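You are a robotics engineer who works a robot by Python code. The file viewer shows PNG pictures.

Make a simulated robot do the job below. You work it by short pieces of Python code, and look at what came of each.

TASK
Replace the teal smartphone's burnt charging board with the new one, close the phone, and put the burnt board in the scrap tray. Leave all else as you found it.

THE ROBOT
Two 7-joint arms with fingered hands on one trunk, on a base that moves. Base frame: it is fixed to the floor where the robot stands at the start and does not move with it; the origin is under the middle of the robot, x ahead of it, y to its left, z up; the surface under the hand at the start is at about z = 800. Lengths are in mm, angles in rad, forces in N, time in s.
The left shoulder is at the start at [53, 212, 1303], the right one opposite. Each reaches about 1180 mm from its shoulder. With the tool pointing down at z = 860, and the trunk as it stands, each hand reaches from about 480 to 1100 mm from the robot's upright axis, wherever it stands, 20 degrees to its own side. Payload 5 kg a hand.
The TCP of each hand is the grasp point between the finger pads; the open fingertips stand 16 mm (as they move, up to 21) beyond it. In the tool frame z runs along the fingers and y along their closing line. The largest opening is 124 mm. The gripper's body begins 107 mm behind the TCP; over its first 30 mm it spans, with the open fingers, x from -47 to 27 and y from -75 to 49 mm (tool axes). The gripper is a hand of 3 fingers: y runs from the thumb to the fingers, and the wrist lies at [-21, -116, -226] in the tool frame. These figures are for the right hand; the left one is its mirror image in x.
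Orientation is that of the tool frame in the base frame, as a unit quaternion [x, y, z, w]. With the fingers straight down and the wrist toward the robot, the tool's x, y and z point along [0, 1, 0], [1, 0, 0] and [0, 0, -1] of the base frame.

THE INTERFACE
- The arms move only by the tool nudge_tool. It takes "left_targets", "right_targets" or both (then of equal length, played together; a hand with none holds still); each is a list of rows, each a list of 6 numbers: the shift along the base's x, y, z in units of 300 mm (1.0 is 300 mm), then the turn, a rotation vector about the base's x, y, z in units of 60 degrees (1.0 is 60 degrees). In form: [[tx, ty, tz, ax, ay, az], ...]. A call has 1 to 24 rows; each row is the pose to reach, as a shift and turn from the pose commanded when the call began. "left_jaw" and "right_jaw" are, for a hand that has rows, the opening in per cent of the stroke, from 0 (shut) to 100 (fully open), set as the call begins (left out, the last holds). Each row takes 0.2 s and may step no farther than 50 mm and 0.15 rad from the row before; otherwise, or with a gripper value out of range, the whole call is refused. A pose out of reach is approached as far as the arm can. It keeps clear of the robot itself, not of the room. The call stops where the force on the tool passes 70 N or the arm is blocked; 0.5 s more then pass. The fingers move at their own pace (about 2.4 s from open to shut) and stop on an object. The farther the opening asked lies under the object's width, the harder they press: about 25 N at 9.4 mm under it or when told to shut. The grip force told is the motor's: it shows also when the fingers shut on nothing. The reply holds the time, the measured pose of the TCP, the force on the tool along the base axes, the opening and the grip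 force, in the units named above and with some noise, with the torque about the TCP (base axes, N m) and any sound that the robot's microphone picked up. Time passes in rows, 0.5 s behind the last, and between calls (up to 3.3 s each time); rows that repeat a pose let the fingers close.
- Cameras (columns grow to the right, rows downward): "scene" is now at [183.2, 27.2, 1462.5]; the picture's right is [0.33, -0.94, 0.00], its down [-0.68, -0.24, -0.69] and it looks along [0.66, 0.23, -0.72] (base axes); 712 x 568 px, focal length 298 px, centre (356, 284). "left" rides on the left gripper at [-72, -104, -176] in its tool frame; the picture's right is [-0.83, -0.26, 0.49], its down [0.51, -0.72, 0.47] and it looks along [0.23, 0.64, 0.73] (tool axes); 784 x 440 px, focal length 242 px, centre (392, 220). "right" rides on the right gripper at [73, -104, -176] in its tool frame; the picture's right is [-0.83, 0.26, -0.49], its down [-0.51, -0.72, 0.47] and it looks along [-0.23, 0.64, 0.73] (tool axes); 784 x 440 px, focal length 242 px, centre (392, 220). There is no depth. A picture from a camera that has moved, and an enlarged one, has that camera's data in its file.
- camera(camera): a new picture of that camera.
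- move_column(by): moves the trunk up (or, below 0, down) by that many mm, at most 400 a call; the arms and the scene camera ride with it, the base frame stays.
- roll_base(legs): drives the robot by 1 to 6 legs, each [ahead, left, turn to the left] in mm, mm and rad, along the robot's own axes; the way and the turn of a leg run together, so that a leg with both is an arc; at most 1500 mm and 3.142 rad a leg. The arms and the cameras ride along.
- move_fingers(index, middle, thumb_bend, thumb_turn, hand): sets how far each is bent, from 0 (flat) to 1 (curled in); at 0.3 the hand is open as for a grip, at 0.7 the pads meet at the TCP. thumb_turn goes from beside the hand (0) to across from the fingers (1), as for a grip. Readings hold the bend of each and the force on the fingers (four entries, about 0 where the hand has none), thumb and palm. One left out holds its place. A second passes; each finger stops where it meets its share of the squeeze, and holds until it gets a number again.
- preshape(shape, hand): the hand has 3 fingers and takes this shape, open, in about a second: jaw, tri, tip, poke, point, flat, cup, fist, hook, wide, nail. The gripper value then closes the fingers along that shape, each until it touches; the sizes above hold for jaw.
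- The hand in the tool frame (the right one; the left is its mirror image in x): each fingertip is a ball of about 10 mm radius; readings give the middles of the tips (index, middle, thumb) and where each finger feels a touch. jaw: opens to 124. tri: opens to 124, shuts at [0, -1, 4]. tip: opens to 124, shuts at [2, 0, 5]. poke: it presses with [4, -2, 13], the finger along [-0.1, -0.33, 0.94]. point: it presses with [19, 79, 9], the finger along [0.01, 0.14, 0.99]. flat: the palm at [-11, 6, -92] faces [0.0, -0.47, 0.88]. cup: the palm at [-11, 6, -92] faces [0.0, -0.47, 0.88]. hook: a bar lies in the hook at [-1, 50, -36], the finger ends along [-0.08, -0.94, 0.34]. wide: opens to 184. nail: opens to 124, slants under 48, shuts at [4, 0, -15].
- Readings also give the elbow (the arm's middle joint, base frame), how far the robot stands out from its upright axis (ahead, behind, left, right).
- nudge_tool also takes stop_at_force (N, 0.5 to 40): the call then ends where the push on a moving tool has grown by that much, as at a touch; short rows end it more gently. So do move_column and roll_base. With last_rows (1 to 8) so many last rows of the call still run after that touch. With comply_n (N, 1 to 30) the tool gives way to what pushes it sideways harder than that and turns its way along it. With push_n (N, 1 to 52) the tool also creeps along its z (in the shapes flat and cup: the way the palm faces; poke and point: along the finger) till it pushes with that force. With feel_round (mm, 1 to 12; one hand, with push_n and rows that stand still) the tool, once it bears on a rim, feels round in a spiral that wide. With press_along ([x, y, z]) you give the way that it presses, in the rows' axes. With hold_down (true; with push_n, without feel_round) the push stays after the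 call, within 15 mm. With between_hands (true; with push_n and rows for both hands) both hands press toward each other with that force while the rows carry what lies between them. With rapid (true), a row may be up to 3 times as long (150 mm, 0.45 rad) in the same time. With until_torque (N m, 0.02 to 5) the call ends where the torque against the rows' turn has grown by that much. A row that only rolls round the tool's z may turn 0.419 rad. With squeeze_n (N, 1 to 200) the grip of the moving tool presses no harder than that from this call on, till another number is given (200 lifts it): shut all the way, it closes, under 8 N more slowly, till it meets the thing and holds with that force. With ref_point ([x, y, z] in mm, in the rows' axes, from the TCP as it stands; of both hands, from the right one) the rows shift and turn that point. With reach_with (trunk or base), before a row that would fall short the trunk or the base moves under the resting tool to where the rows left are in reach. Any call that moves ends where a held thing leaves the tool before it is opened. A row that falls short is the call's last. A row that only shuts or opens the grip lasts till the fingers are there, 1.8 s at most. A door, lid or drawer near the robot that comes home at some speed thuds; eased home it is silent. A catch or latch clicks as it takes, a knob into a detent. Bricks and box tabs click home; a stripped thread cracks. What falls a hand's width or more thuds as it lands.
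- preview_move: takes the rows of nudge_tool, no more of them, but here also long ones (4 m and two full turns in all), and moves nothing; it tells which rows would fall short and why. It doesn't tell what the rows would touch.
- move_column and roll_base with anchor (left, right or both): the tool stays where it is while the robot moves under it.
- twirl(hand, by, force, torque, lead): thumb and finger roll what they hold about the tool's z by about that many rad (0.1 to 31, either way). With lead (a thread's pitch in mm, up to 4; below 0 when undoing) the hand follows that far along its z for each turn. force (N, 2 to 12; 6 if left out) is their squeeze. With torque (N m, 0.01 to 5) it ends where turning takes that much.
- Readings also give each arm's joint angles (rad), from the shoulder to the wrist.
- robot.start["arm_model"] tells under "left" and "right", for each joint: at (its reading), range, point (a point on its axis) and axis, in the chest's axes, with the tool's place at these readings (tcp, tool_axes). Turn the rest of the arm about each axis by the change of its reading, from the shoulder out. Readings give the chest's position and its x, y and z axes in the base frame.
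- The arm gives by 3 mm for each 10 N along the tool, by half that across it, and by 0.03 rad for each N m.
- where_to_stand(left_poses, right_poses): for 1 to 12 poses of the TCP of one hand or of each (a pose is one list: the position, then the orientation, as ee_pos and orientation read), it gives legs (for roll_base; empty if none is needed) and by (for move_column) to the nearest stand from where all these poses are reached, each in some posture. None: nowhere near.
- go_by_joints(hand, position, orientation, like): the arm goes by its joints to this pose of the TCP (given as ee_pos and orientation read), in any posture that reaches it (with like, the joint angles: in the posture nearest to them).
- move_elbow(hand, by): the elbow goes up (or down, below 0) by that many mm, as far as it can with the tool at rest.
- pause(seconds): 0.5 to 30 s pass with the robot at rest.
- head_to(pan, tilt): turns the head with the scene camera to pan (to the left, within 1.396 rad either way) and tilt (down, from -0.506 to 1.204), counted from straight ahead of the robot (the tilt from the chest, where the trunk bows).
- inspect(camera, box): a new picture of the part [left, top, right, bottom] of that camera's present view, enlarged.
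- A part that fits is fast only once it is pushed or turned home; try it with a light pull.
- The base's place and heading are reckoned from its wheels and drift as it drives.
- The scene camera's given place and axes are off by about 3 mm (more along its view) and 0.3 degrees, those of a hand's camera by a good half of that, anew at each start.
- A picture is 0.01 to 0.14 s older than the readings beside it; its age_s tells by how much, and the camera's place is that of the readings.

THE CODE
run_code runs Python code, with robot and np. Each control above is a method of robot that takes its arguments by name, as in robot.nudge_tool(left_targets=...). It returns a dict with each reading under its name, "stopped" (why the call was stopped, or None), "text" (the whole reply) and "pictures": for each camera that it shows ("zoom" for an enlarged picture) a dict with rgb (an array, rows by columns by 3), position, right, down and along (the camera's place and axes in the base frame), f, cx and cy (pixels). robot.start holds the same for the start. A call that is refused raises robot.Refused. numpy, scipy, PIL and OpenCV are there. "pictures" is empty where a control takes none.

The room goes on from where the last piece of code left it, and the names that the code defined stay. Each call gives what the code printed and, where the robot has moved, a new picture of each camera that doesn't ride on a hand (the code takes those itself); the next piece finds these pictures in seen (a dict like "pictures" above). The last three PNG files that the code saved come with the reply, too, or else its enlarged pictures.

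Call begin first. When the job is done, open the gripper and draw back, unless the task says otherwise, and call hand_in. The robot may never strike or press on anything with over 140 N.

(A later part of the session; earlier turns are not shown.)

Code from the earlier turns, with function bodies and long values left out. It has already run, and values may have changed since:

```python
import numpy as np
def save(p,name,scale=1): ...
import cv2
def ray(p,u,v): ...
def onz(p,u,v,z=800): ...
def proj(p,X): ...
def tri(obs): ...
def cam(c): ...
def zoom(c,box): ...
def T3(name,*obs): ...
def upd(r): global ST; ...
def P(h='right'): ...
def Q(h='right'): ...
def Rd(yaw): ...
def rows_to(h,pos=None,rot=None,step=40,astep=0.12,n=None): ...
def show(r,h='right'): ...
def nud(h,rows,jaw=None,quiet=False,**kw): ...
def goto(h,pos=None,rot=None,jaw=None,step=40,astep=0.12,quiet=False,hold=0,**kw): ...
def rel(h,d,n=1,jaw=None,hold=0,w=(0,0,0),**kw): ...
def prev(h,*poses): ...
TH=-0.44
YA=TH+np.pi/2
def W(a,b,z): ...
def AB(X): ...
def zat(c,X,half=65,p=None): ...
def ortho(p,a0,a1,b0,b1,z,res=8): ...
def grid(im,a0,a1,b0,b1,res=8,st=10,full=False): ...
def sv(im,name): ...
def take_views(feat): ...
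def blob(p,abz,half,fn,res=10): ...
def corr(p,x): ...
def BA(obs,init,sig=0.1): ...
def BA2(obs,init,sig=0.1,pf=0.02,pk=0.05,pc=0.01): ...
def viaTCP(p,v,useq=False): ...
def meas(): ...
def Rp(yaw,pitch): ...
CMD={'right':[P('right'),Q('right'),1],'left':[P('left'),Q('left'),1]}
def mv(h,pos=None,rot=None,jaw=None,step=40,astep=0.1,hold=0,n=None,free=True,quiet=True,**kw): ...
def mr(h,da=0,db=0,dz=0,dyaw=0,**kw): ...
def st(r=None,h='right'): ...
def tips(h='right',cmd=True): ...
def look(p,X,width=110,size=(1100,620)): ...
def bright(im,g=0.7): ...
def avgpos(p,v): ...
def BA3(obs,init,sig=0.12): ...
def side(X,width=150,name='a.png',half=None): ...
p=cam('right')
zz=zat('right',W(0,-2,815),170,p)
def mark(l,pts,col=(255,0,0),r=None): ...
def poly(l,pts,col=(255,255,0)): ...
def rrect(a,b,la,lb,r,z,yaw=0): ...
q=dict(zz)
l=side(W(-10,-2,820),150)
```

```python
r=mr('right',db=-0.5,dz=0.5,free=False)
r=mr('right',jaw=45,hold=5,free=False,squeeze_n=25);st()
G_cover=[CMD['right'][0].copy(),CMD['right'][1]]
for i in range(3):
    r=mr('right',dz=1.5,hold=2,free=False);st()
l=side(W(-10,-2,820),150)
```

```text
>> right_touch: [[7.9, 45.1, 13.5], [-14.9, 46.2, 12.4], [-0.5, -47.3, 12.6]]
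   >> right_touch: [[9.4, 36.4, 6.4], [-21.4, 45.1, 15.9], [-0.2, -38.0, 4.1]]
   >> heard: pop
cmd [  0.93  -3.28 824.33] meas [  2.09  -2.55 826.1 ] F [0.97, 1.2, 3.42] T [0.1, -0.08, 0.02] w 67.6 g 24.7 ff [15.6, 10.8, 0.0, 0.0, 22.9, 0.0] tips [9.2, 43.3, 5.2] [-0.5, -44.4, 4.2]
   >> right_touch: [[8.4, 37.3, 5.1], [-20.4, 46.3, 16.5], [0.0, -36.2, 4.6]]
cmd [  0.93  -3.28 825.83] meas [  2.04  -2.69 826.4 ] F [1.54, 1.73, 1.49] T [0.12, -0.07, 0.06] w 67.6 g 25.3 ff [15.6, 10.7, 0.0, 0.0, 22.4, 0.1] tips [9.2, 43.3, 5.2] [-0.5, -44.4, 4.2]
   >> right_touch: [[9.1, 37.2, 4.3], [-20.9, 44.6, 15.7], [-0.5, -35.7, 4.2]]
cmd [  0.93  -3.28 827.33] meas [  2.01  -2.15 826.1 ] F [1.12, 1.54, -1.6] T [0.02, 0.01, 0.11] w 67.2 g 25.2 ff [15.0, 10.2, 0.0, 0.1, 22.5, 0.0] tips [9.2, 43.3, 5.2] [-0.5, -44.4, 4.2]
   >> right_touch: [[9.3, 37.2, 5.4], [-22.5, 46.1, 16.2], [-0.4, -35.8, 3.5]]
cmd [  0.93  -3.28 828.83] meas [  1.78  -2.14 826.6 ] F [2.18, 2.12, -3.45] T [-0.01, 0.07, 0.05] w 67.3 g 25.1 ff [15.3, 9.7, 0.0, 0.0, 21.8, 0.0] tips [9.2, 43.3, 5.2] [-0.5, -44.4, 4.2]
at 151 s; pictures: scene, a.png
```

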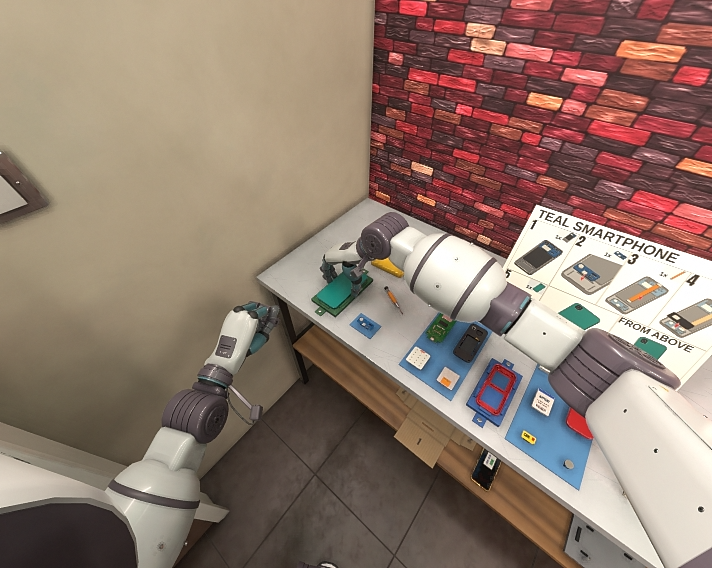

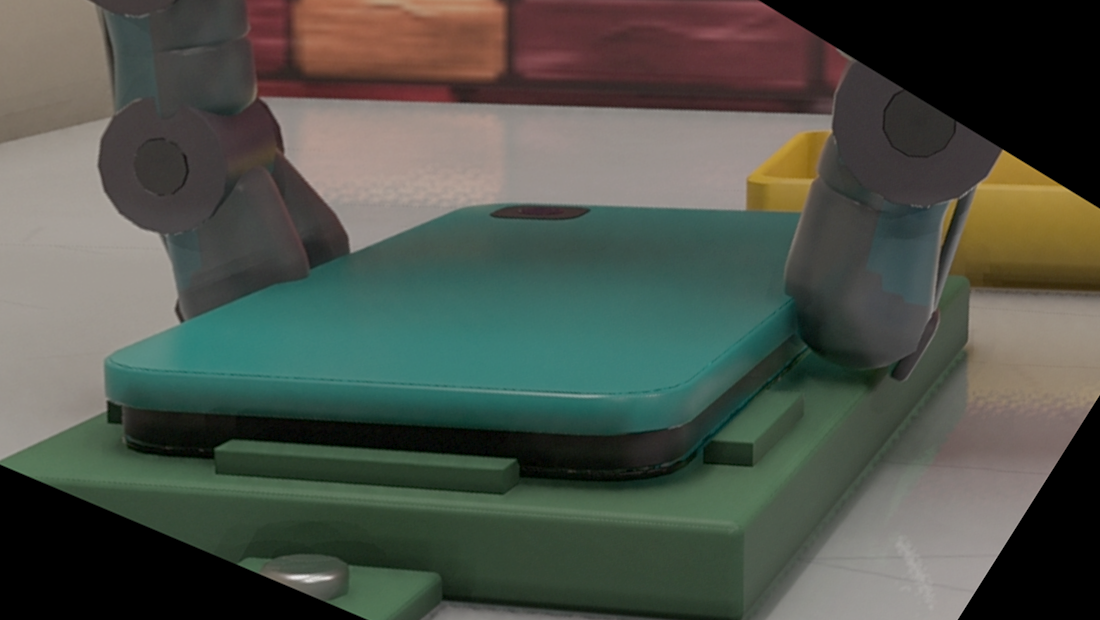

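```python
l1=l
r=mr('right',dz=-2.5,n=3,hold=2,free=False);st()
r=mr('right',jaw=64,hold=5,free=False);st()
r=mr('right',dz=3,hold=1);st()
l=side(W(-10,-2,820),150)
l=side(W(-70,-30,817),70,'b.png')
```

```text
>> right_touch: [[9.0, 36.9, 5.5], [-20.6, 45.1, 16.6], [-0.6, -36.6, 4.1]]
cmd [  0.93  -3.28 826.33] meas [  1.88  -1.88 826.1 ] F [0.99, 0.06, 0.85] T [0.13, -0.08, 0.08] w 67.3 g 25.0 ff [14.6, 9.9, 0.0, 0.0, 23.2, 0.1] tips [9.2, 43.3, 5.2] [-0.5, -44.4, 4.2]
   >> heard: snap
cmd [  0.93  -3.28 826.33] meas [  1.69  -2.41 825.7 ] F [0.18, 0.09, 0.72] T [-0.02, 0.04, 0.01] w 80.8 g 0.1 ff [0.0, 0.1, 0.1, 0.0, 0.1, 0.1] tips [8.8, 48.9, 5.6] [-0.1, -50.7, 4.0]
cmd [  1.02  -3.19 829.46] meas [  1.64  -2.54 830.4 ] F [0.1, 0.8, -0.6] T [0.02, 0.0, 0.0] w 80.8 g 0.1 ff [0.0, 0.0, 0.0, 0.0, 0.0, 0.1] tips [8.8, 48.9, 5.6] [-0.1, -50.7, 4.0]
at 155 s; pictures: scene, a.png, b.png
```

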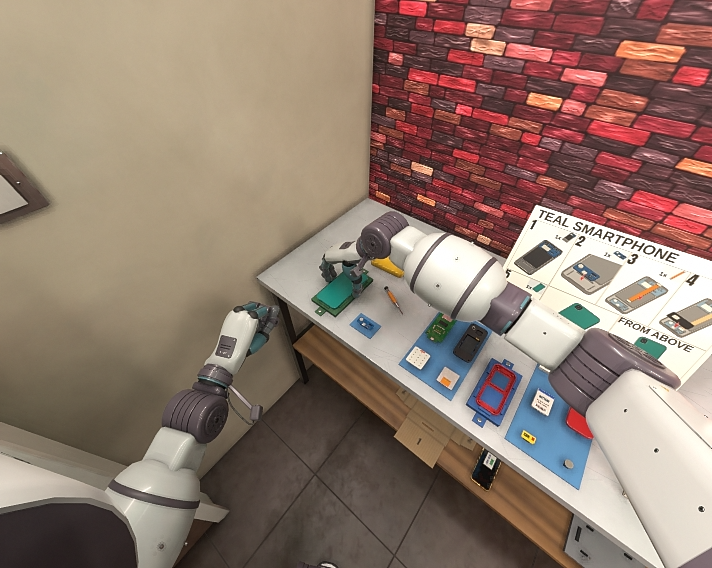

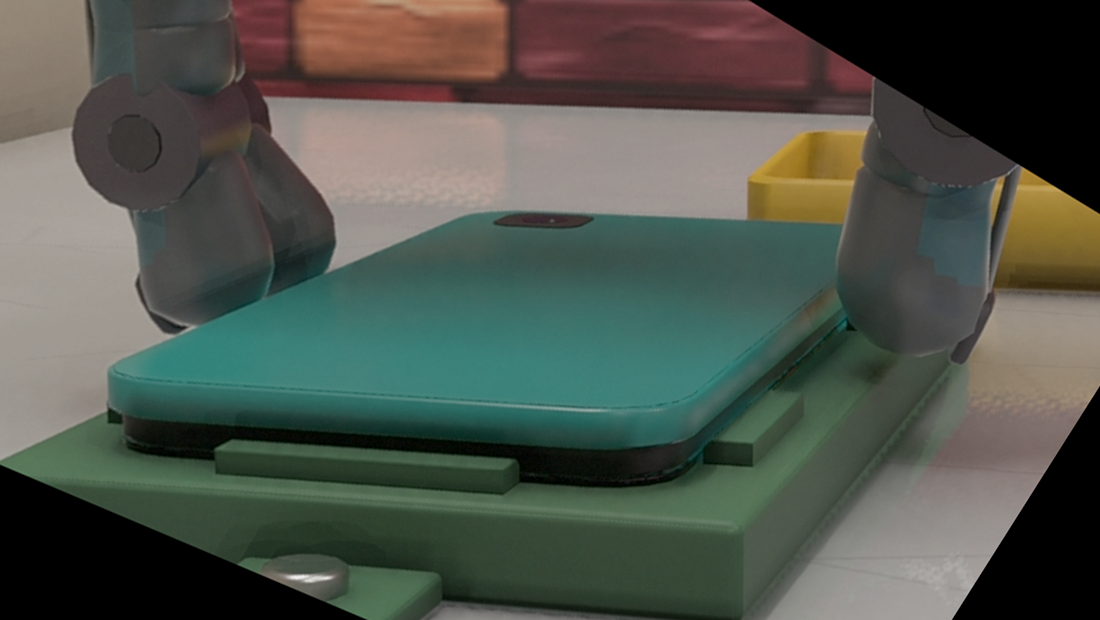

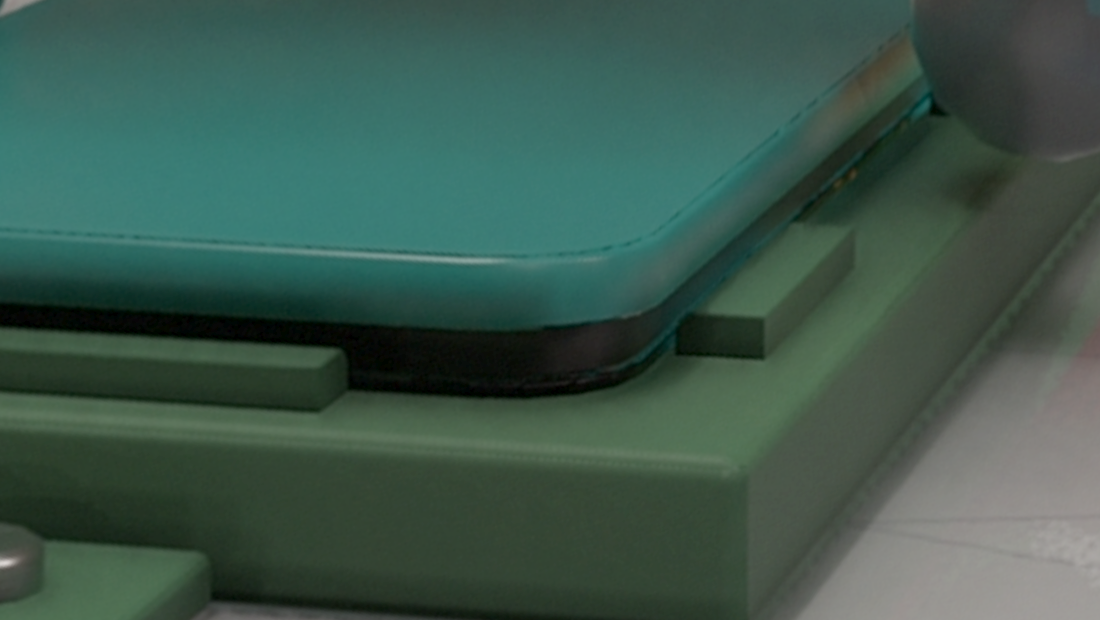

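```python
r=mr('right',dz=-1.3,db=0.3,free=False)
r=mr('right',jaw=45,hold=5,free=False,squeeze_n=25);st()
G_cover=[CMD['right'][0].copy(),CMD['right'][1]]
l=side(W(-10,-2,820),150,'a.png')
for i in range(2):
    r=mr('right',dz=1.0,hold=2,free=False);st()
l=side(W(-10,-2,820),150,'b.png')
```

```text
>> right_touch: [[9.6, 35.7, 6.9], [-16.3, 36.1, 6.5], [0.0, -37.6, 6.9]]
cmd [  1.02  -2.89 828.16] meas [  2.08  -2.78 829.1 ] F [0.14, 0.36, 0.98] T [-0.03, 0.05, -0.01] w 67.1 g 7.7 ff [3.8, 2.8, 0.1, 0.1, 6.4, 0.0] tips [9.6, 44.0, 5.0] [0.4, -45.2, 3.9]
   >> right_touch: [[8.6, 35.2, 8.4], [-16.3, 36.1, 8.3], [0.2, -37.0, 8.1]]
cmd [  1.02  -2.89 829.16] meas [  1.72  -2.72 829.2 ] F [-0.51, 0.56, 0.73] T [-0.07, 0.0, 0.04] w 67.0 g 7.3 ff [3.6, 2.6, 0.0, 0.0, 6.2, 0.1] tips [9.6, 44.0, 5.0] [0.4, -45.2, 3.9]
   >> right_touch: [[9.1, 36.6, 8.7], [-16.0, 36.5, 8.3], [0.1, -36.4, 9.6]]
cmd [  1.02  -2.89 830.16] meas [  0.46  -3.1  829.8 ] F [0.1, 0.15, -0.9] T [-0.03, 0.01, 0.01] w 67.6 g 4.9 ff [2.6, 2.3, 0.0, 0.0, 4.4, 0.0] tips [9.6, 44.0, 5.0] [0.4, -45.2, 3.9]
at 159 s; pictures: scene, a.png, b.png
```

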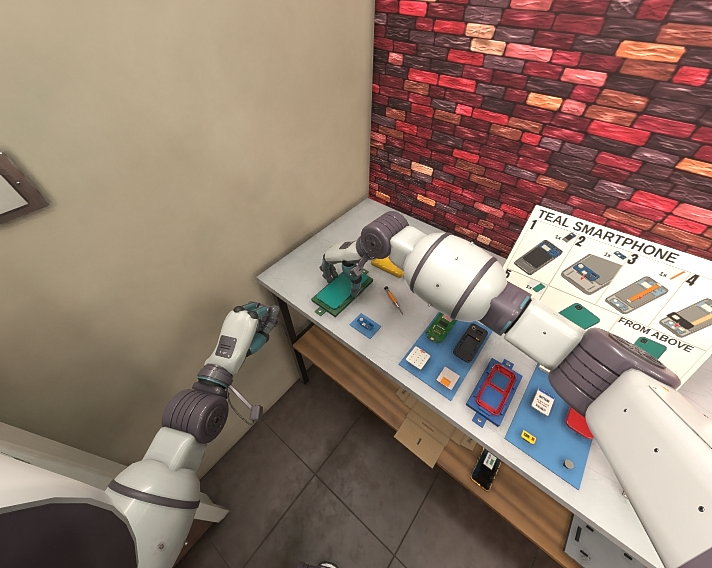

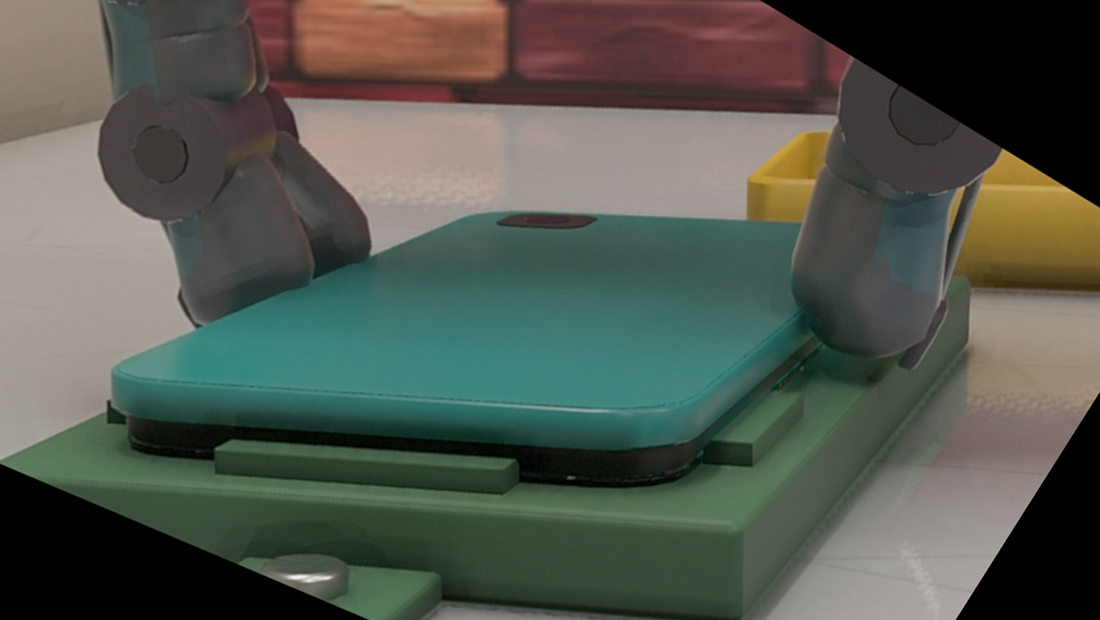

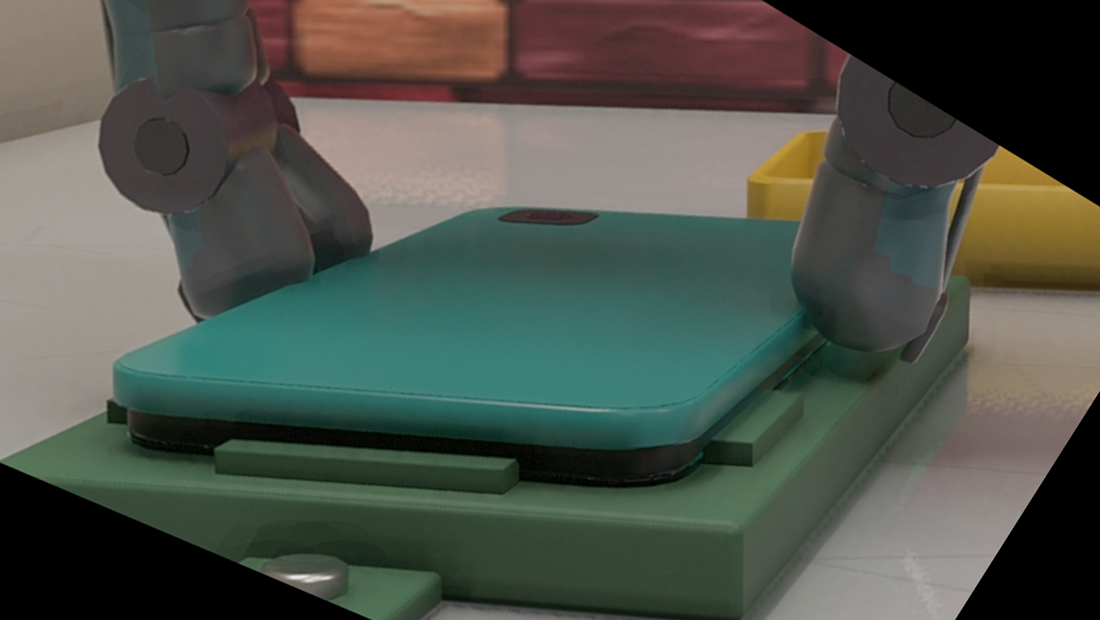

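```python
r=mr('right',dz=-1.5,free=False)
r=mr('right',jaw=66,hold=4,free=False);st()
r=mr('right',dz=30)
r=upd(robot.preshape(shape='tip',hand='right'));st()
r=mr('right',jaw=64,hold=6);st();print(r['right_fingertips'])
r=mv('right',W(1,-3,831),Rd(YA),hold=1);st()
r=mv('right',W(1,-3,824.5),Rd(YA),n=8,hold=1,free=False);st()
l=side(W(-10,-2,820),150,'a.png')
```

```text
>> right_touch: [[9.1, 36.7, 7.6], [-16.5, 35.8, 8.2], [0.2, -37.0, 7.2]]
cmd [  1.02  -2.89 828.66] meas [  1.2   -2.31 828.  ] F [0.1, 0.13, 0.47] T [0.0, -0.01, 0.01] w 82.1 g 0.2 ff [0.1, 0.1, 0.1, 0.0, 0.0, 0.0] tips [9.3, 49.8, 5.3] [0.4, -52.4, 4.5]
cmd [  1.02  -2.91 858.51] meas [  2.25  -3.14 857.8 ] F [0.0, -0.5, 0.6] T [0.0, -0.01, 0.04] w 110.2 g 0.0 ff [0.0, 0.0, 0.1, 0.0, 0.0, 0.0] tips [-0.5, 71.1, 2.6] [-0.4, -71.3, 2.3]
cmd [  1.02  -2.91 858.51] meas [  2.34  -3.1  857.7 ] F [0.03, 0.01, -0.04] T [-0.01, 0.01, -0.02] w 77.5 g 0.2 ff [0.1, 0.0, 0.0, 0.0, 0.0, 0.0] tips [0.2, 48.6, 4.8] [0.1, -51.0, 2.9]
[[0.2, 48.6, 4.8], [-13.1, -4.5, -56.9], [0.1, -51.0, 2.9]]
cmd [  1.14  -3.12 831.04] meas [  2.41  -4.17 831.4 ] F [0.2, 0.0, 0.1] T [0.03, -0.02, -0.01] w 77.5 g 0.1 ff [0.0, 0.0, 0.1, 0.0, 0.1, 0.0] tips [0.2, 48.6, 4.8] [0.1, -51.0, 2.9]
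   >> right_touch: [[-0.1, 45.7, 13.3], -, -]
cmd [  1.   -3.  824.5] meas [  1.37  -2.45 825.3 ] F [0.2, -0.5, 1.1] T [0.0, 0.0, -0.02] w 77.5 g 0.0 ff [0.5, 0.1, 0.0, 0.0, 0.3, 0.0] tips [0.2, 48.6, 4.8] [0.1, -51.0, 2.9]
at 168 s; pictures: scene, a.png
```

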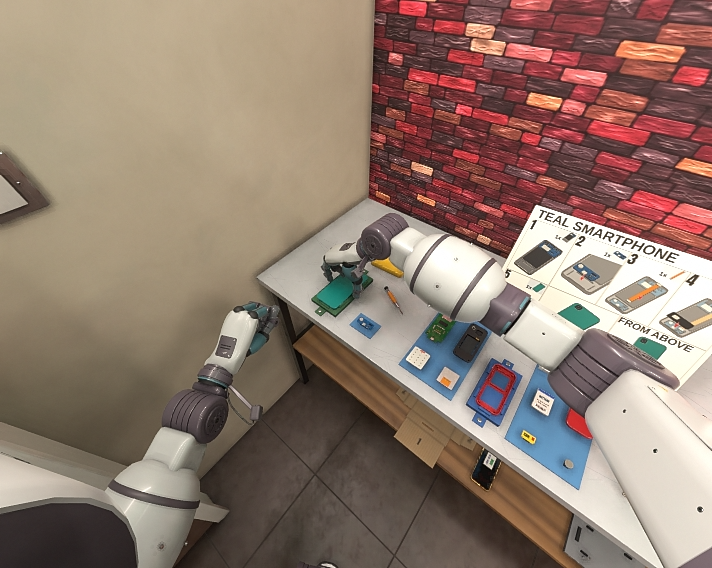

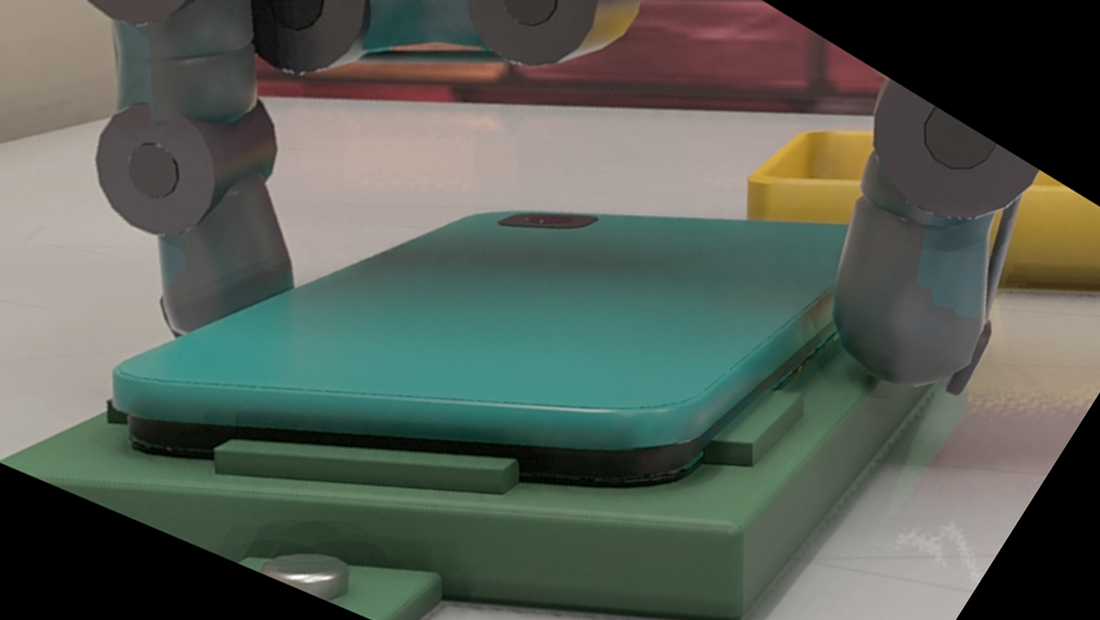

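```python
r=mr('right',jaw=45,hold=5,free=False,squeeze_n=25);st()
G_cover=[CMD['right'][0].copy(),CMD['right'][1]]
l=side(W(-10,-2,820),150,'a.png')
for i in range(4):
    r=mr('right',dz=1.0,hold=2,free=False);st()
l=side(W(-10,-2,820),150,'b.png')
```

```text
>> right_touch: [[-2.0, 38.2, 7.5], -, [0.0, -37.6, 4.6]]
cmd [  1.   -3.  824.5] meas [  0.88  -2.35 825.1 ] F [-0.35, 0.07, 2.04] T [0.02, -0.01, 0.1] w 65.2 g 25.1 ff [24.4, 0.0, 0.0, 0.0, 23.8, 0.0] tips [-0.5, 43.1, 5.3] [0.1, -43.9, 3.6]
   >> right_touch: [[-1.7, 39.1, 8.4], -, [0.9, -36.2, 4.9]]
cmd [  1.   -3.  825.5] meas [  1.02  -2.39 825.2 ] F [0.23, 0.18, 1.57] T [0.01, 0.05, 0.03] w 65.2 g 25.0 ff [24.4, 0.0, 0.0, 0.1, 23.4, 0.1] tips [-0.5, 43.1, 5.3] [0.1, -43.9, 3.6]
   >> right_touch: [[-0.1, 37.0, 4.7], -, [-0.1, -36.2, 4.8]]
   >> heard: pop
cmd [  1.   -3.  826.5] meas [  1.06  -2.26 827.2 ] F [0.62, 0.51, -0.47] T [0.0, -0.07, 0.01] w 65.0 g 24.6 ff [22.9, 0.0, 0.0, 0.0, 22.2, 0.0] tips [-0.5, 43.1, 5.3] [0.1, -43.9, 3.6]
   >> right_touch: [[-0.1, 36.7, 5.2], -, [0.2, -37.1, 6.3]]
cmd [  1.   -3.  827.5] meas [  0.77  -3.51 827.1 ] F [-0.08, -0.31, -0.07] T [0.0, 0.01, -0.03] w 64.5 g 23.9 ff [22.3, 0.0, 0.1, 0.1, 22.0, 0.1] tips [-0.5, 43.1, 5.3] [0.1, -43.9, 3.6]
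   >> right_touch: [[1.0, 37.3, 4.6], -, [0.9, -36.5, 4.7]]
cmd [  1.   -3.  828.5] meas [  1.1  -2.8 828.7] F [1.63, -1.02, 0.07] T [0.0, -0.05, 0.01] w 65.0 g 23.8 ff [22.6, 0.1, 0.0, 0.0, 21.8, 0.0] tips [1.1, 42.6, 4.9] [0.1, -43.9, 3.6]
at 173 s; pictures: scene, a.png, b.png
```

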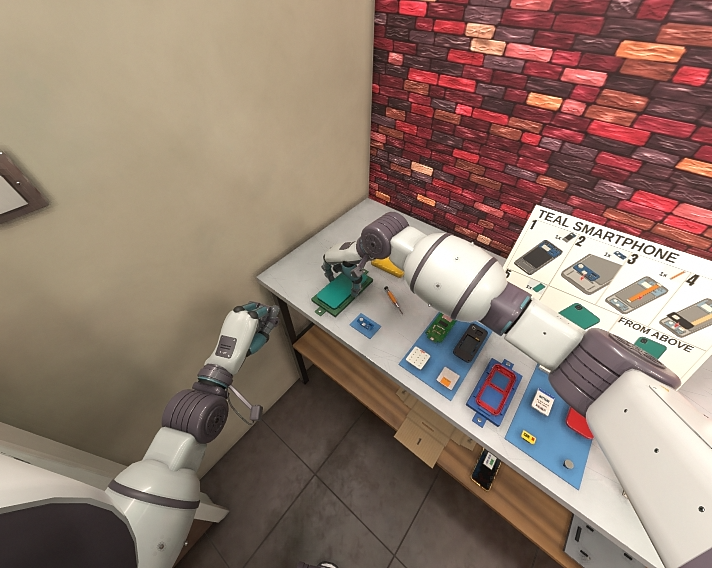

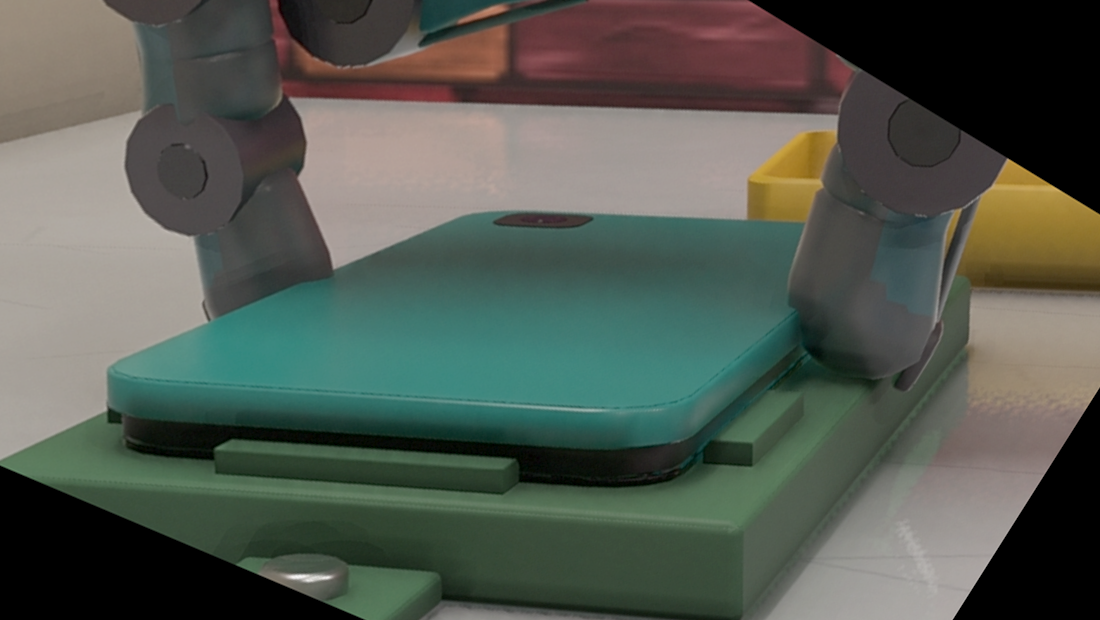

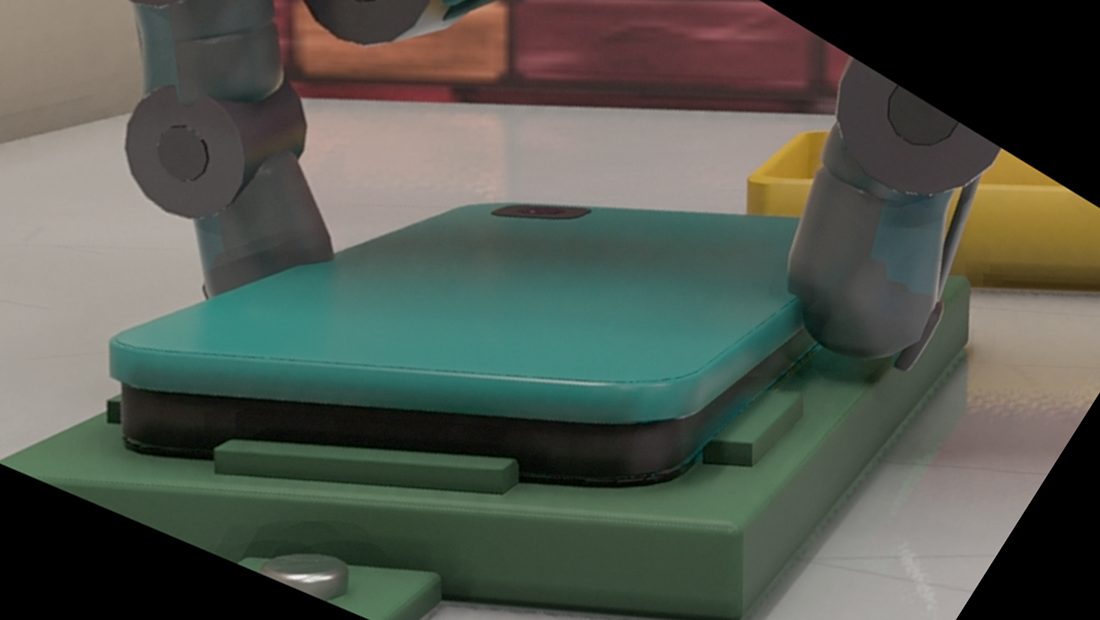

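```python
for i in range(2):
    r=mr('right',dz=2.0,n=3,hold=1,free=False);st()
l=side(W(-10,-2,820),150,'a.png')
r=mr('right',dz=35,n=7,hold=1);st()
l=side(W(-10,-2,840),190,'b.png')
p=cam('right');zz=zat('right',W(0,-2,840),190,p);save(zz,'c.png',1.5);cov_in_hand0=zz
```

```text
>> right_touch: [[1.0, 37.2, 5.0], -, [-0.5, -35.8, 6.6]]
cmd [  1.   -3.  830.5] meas [  0.96  -0.87 830.4 ] F [0.5, -1.6, -0.4] T [-0.03, 0.02, -0.06] w 64.8 g 24.5 ff [22.3, 0.1, 0.2, 0.1, 22.0, 0.0] tips [1.1, 42.6, 4.9] [0.1, -43.9, 3.6]
   >> right_touch: [[-0.8, 37.6, 5.1], -, [-0.1, -37.1, 5.6]]
cmd [  1.   -3.  832.5] meas [  1.38  -2.22 832.1 ] F [0.9, -1.2, 0.1] T [0.01, -0.04, 0.03] w 64.5 g 23.7 ff [22.5, 0.0, 0.0, 0.1, 21.8, 0.1] tips [0.3, 42.5, 5.4] [0.1, -43.9, 3.6]
t 175.6 stop: stopped in row 4 (right hand): the held thing left the tool; the commanded pose is now the measured one | ee_pos=[815.6, 234.0, 841.1] orientation=[0.216, 0.976, -0.001, -0.001] wrist_force=[-0.3, -0.1, -0.1] ft_torque=[-0.02, 0.02, 0.0] gripper_width=52.7 grasp_force=0.0 finger forces=[0.0, 0.1, 0.1, 0.0, 0.0, 0.1] fingertips=[[-0.4, 37.4, 5.0], [-13.3, -4.0, -57.0], [0.2, -38.1, 2.8]]
   >> right joints allow a turn about the tool's z of: [3.142, -2.094]
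   >> stopped in row 4 (right hand): the held thing left the tool; the commanded pose is now the measured one
cmd [  0.06  -1.08 841.1 ] meas [  0.06  -1.08 841.1 ] F [-0.3, -0.1, -0.1] T [-0.02, 0.02, 0.0] w 52.7 g 0.0 ff [0.0, 0.1, 0.1, 0.0, 0.0, 0.1] tips [-0.4, 37.4, 5.0] [0.2, -38.1, 2.8]
at 176 s; pictures: scene, a.png, b.png, c.png
```

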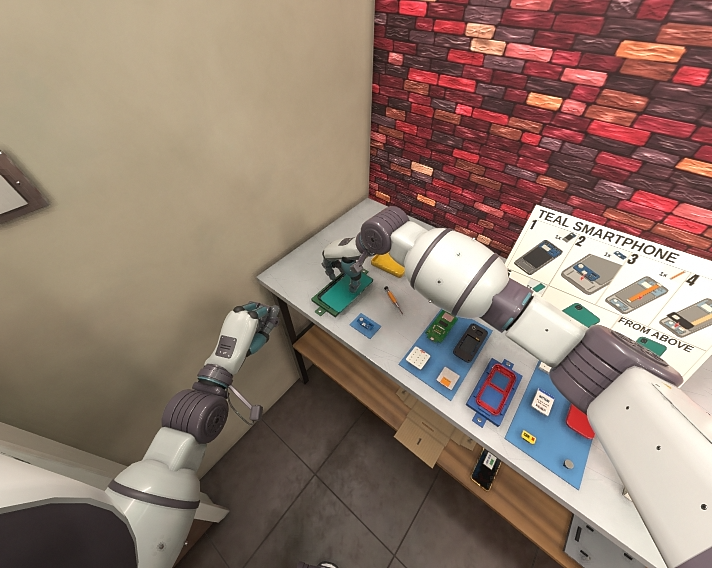

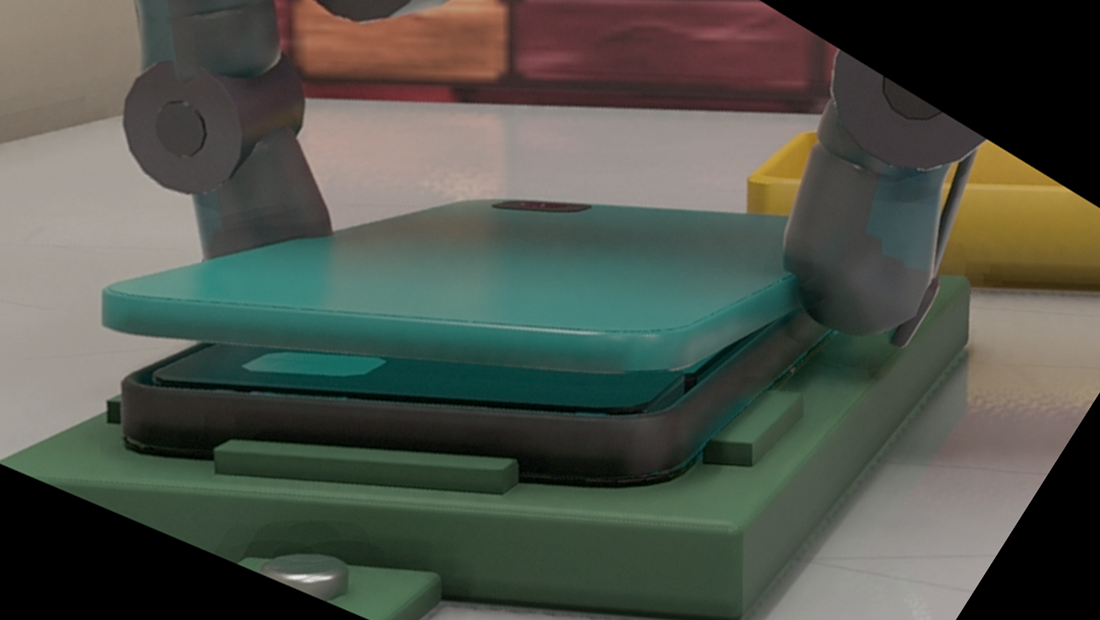

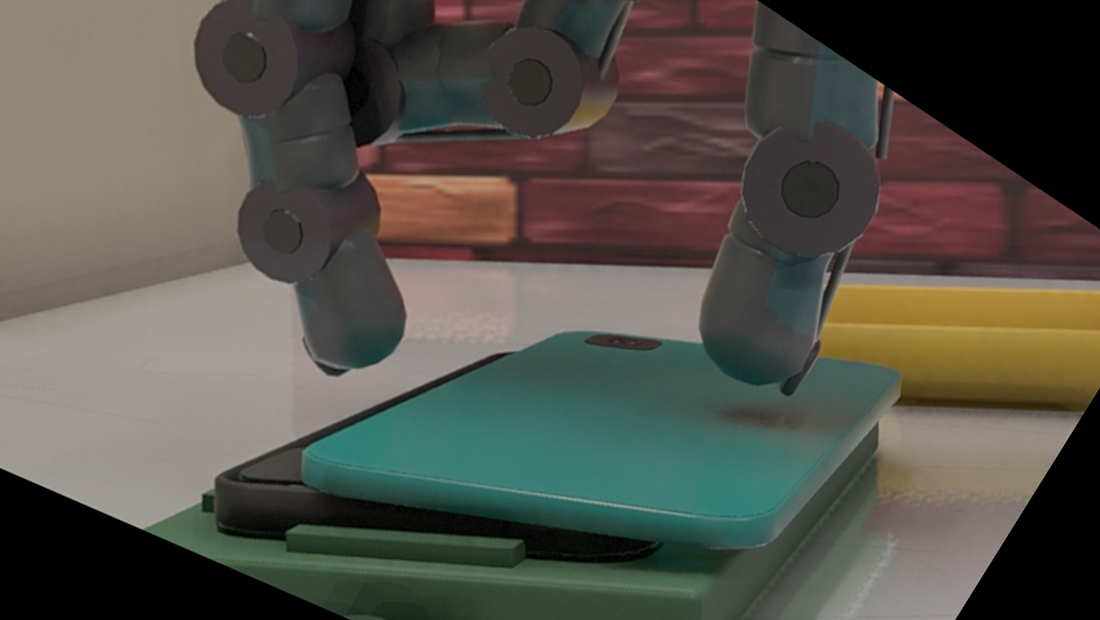

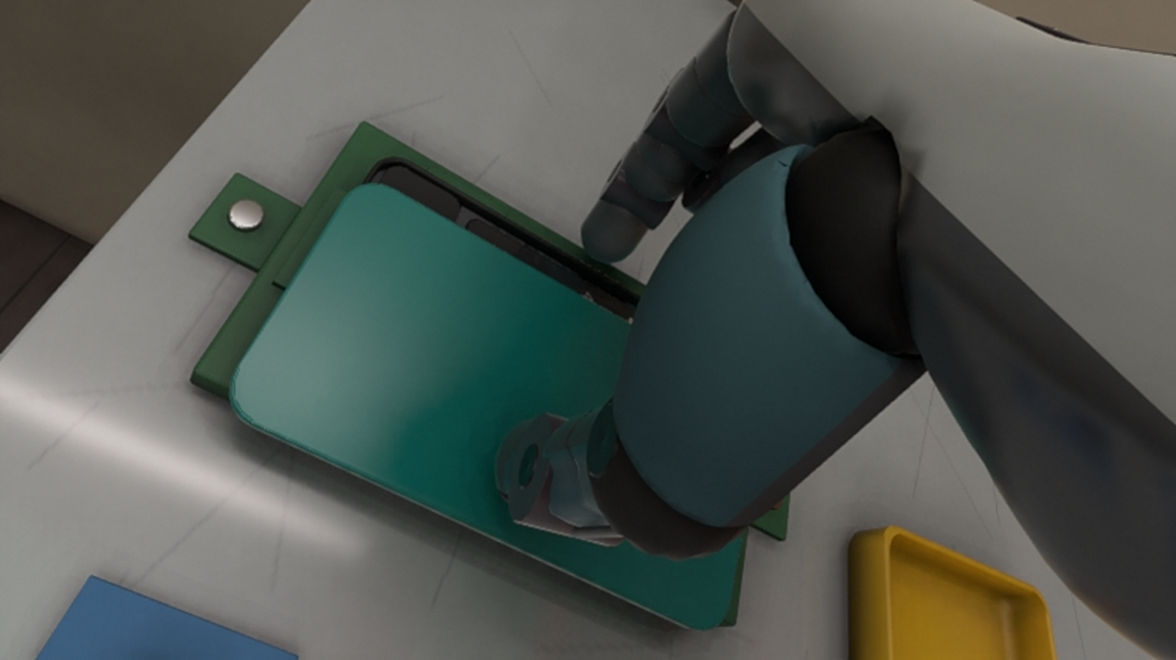

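```python
r=mr('right',dz=25,jaw=70)
r=mv('right',W(-20,-90,900),Rd(TH),hold=1);st()
p=cam('right');zz=zat('right',W(0,-8,815),150,p)
sv(grid(bright(ortho(zz,-95,95,-65,55,823,5)),-95,95,-65,55,5),'a.png')
l=side(W(-30,-10,820),150,'b.png')
```

```text
cmd [-19.7  -89.91 899.85] meas [-19.39 -89.81 899.7 ] F [-0.3, 0.1, 0.4] T [0.0, 0.01, 0.01] w 88.7 g 0.1 ff [0.0, 0.1, 0.1, 0.1, 0.1, 0.0] tips [0.3, 51.3, 5.0] [-0.3, -53.6, 3.9]
at 180 s; pictures: scene, a.png, b.png
```

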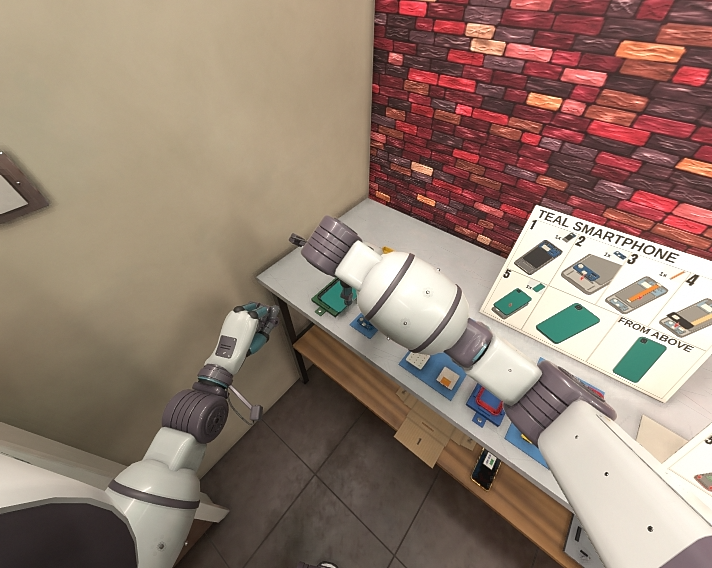

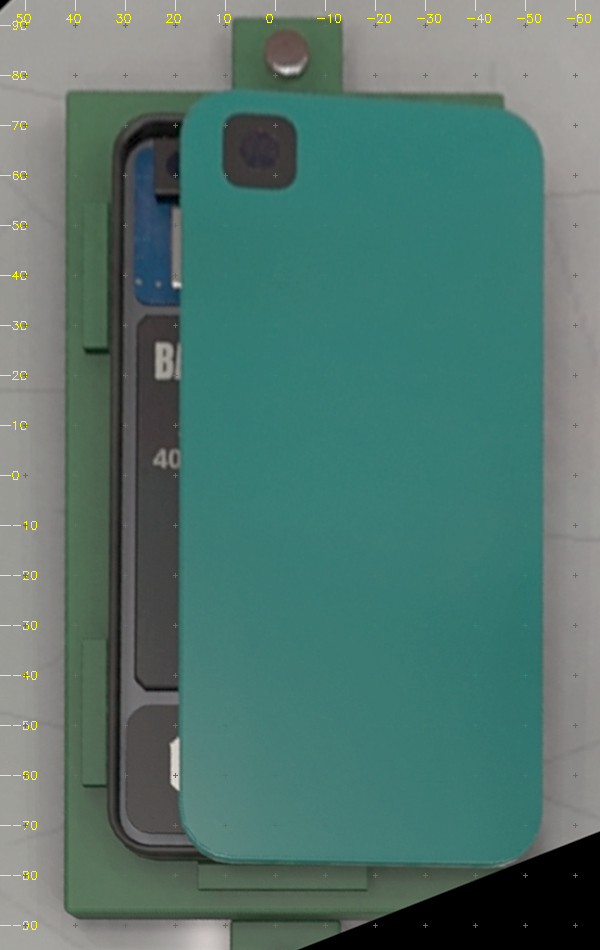

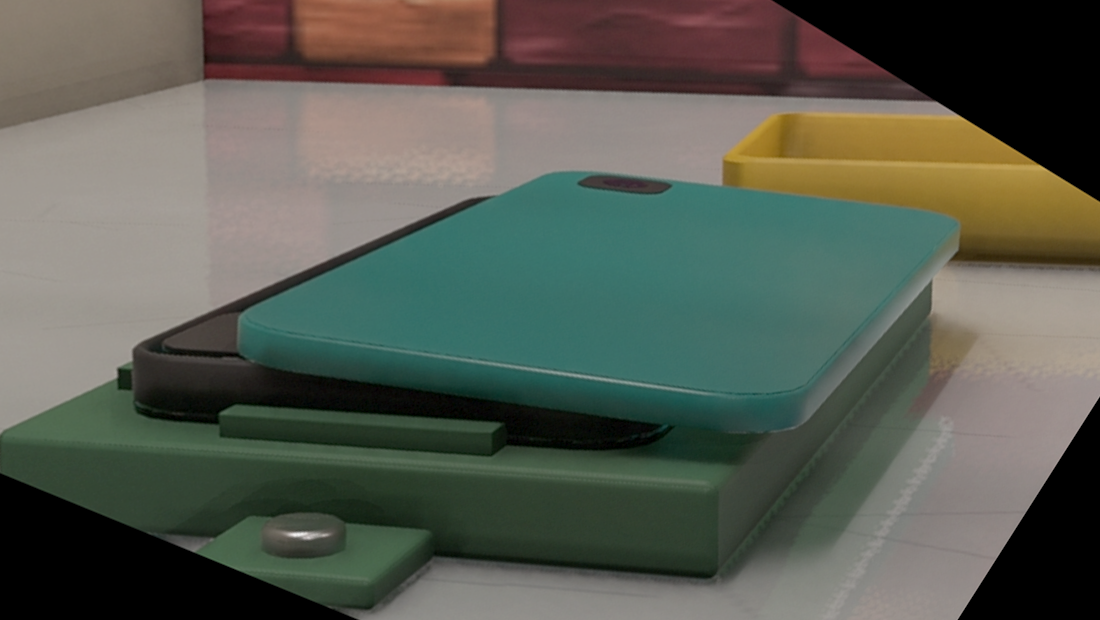

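```python
r=mv('right',W(130,-150,930),Rd(TH),hold=1);st();print(AB(r['right_elbow']))
p=cam('right');save(p,'a.png',1.3);zz=zat('right',W(175,-45,810),110,p)
sv(grid(bright(ortho(zz,110,250,-120,30,815,5)),110,250,-120,30,5),'b.png');ztray=zz
l=side(W(170,-45,810),170,'c.png')
```

```text
cmd [ 130.77 -150.16  930.07] meas [ 132.3  -150.48  930.2 ] F [0.4, -0.4, 0.8] T [0.02, -0.01, -0.02] w 88.7 g 0.0 ff [0.0, 0.0, 0.1, 0.0, 0.0, 0.1] tips [0.3, 51.3, 5.0] [-0.3, -53.6, 3.9]
[ -42.35 -589.71 1027.2 ]
at 182 s; pictures: scene, a.png, b.png, c.png
```

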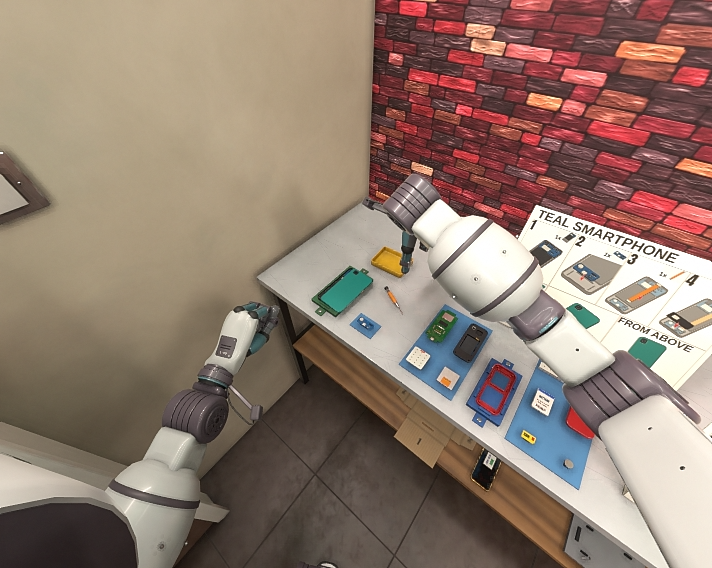

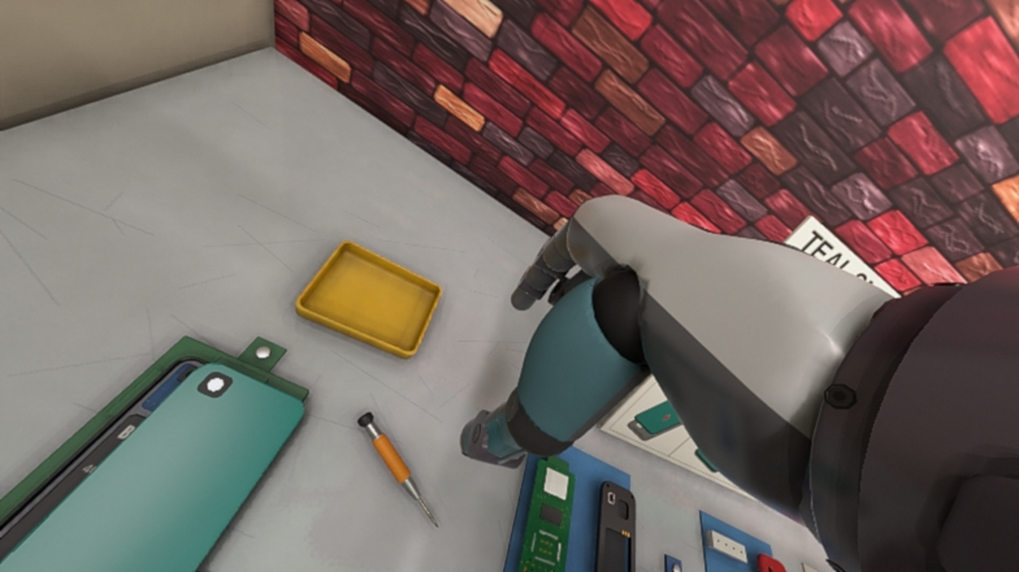

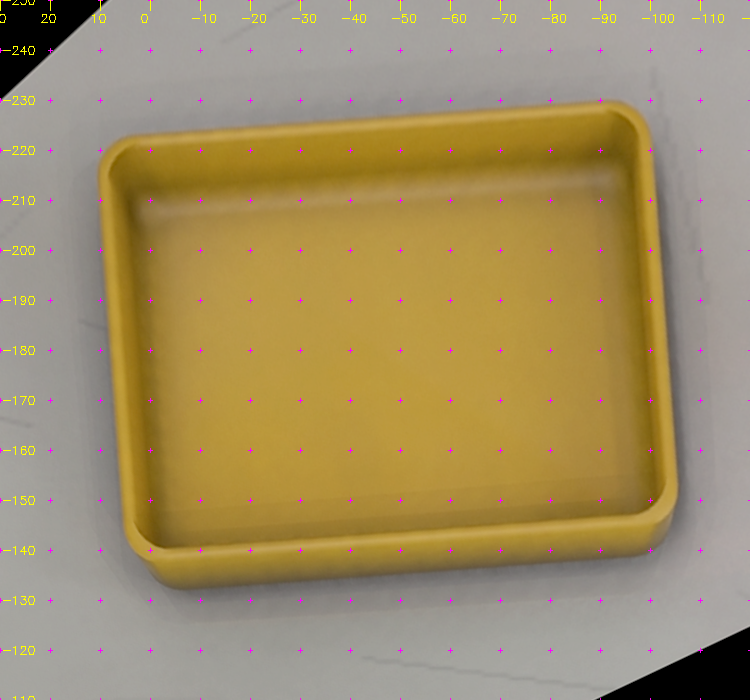

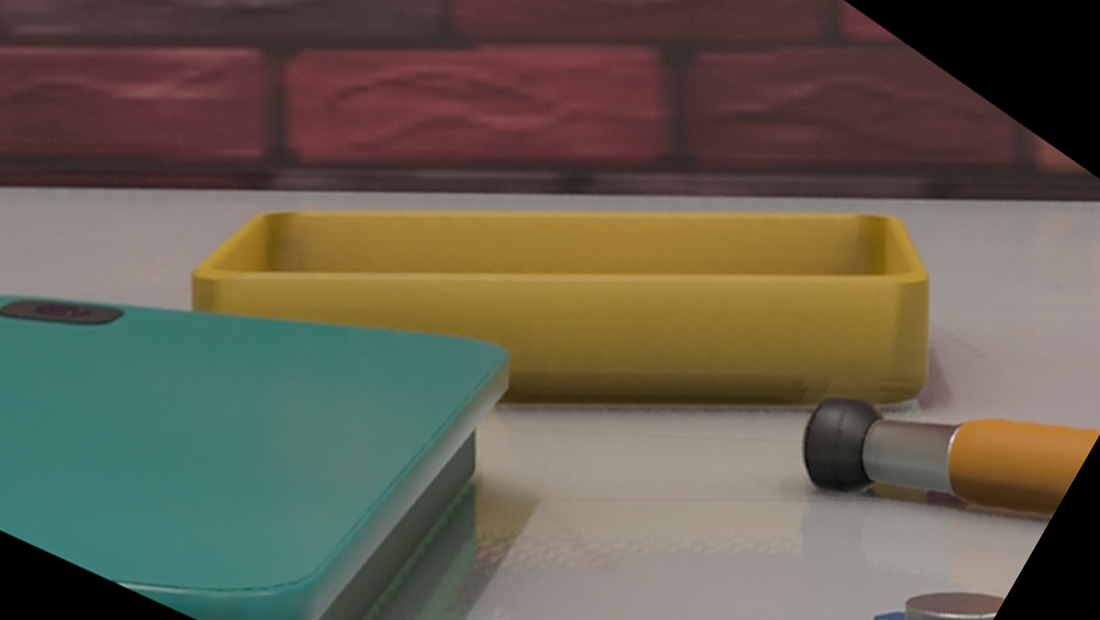

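```python
r=mv('right',W(1,-3,900),Rd(YA),jaw=100)
r=mv('right',W(1,-3,845),Rd(YA));st()
r=mv('right',W(1,-3,826),Rd(YA),n=5,hold=1);st()
l=side(W(-10,-12,820),170,'a.png')
r=mr('right',db=16,n=16,hold=1,stop_at_force=4);st()
l=side(W(-10,-12,820),170,'b.png')
```

```text
cmd [  0.89  -2.97 844.72] meas [  0.47  -2.87 843.6 ] F [-0.6, -0.5, 0.9] T [0.03, -0.02, -0.01] w 116.2 g 0.0 ff [0.0, 0.1, 0.0, 0.0, 0.1, 0.0] tips [0.3, 70.6, 2.6] [-0.4, -71.5, 1.9]
cmd [  0.94  -2.73 826.08] meas [  0.64  -1.36 826.5 ] F [1.1, -1.0, -0.5] T [-0.01, 0.04, 0.0] w 116.2 g 0.0 ff [0.0, 0.0, 0.0, 0.1, 0.0, 0.0] tips [0.3, 70.6, 2.6] [-0.4, -71.5, 1.9]
cmd [  0.96  13.47 826.2 ] meas [  1.06  14.65 826.9 ] F [-0.1, -0.6, 0.8] T [0.03, 0.01, 0.03] w 115.9 g 0.1 ff [0.1, 0.0, 0.1, 0.0, 0.2, 0.1] tips [0.3, 70.6, 2.6] [-0.4, -71.5, 1.9]
at 194 s; pictures: scene, a.png, b.png
```

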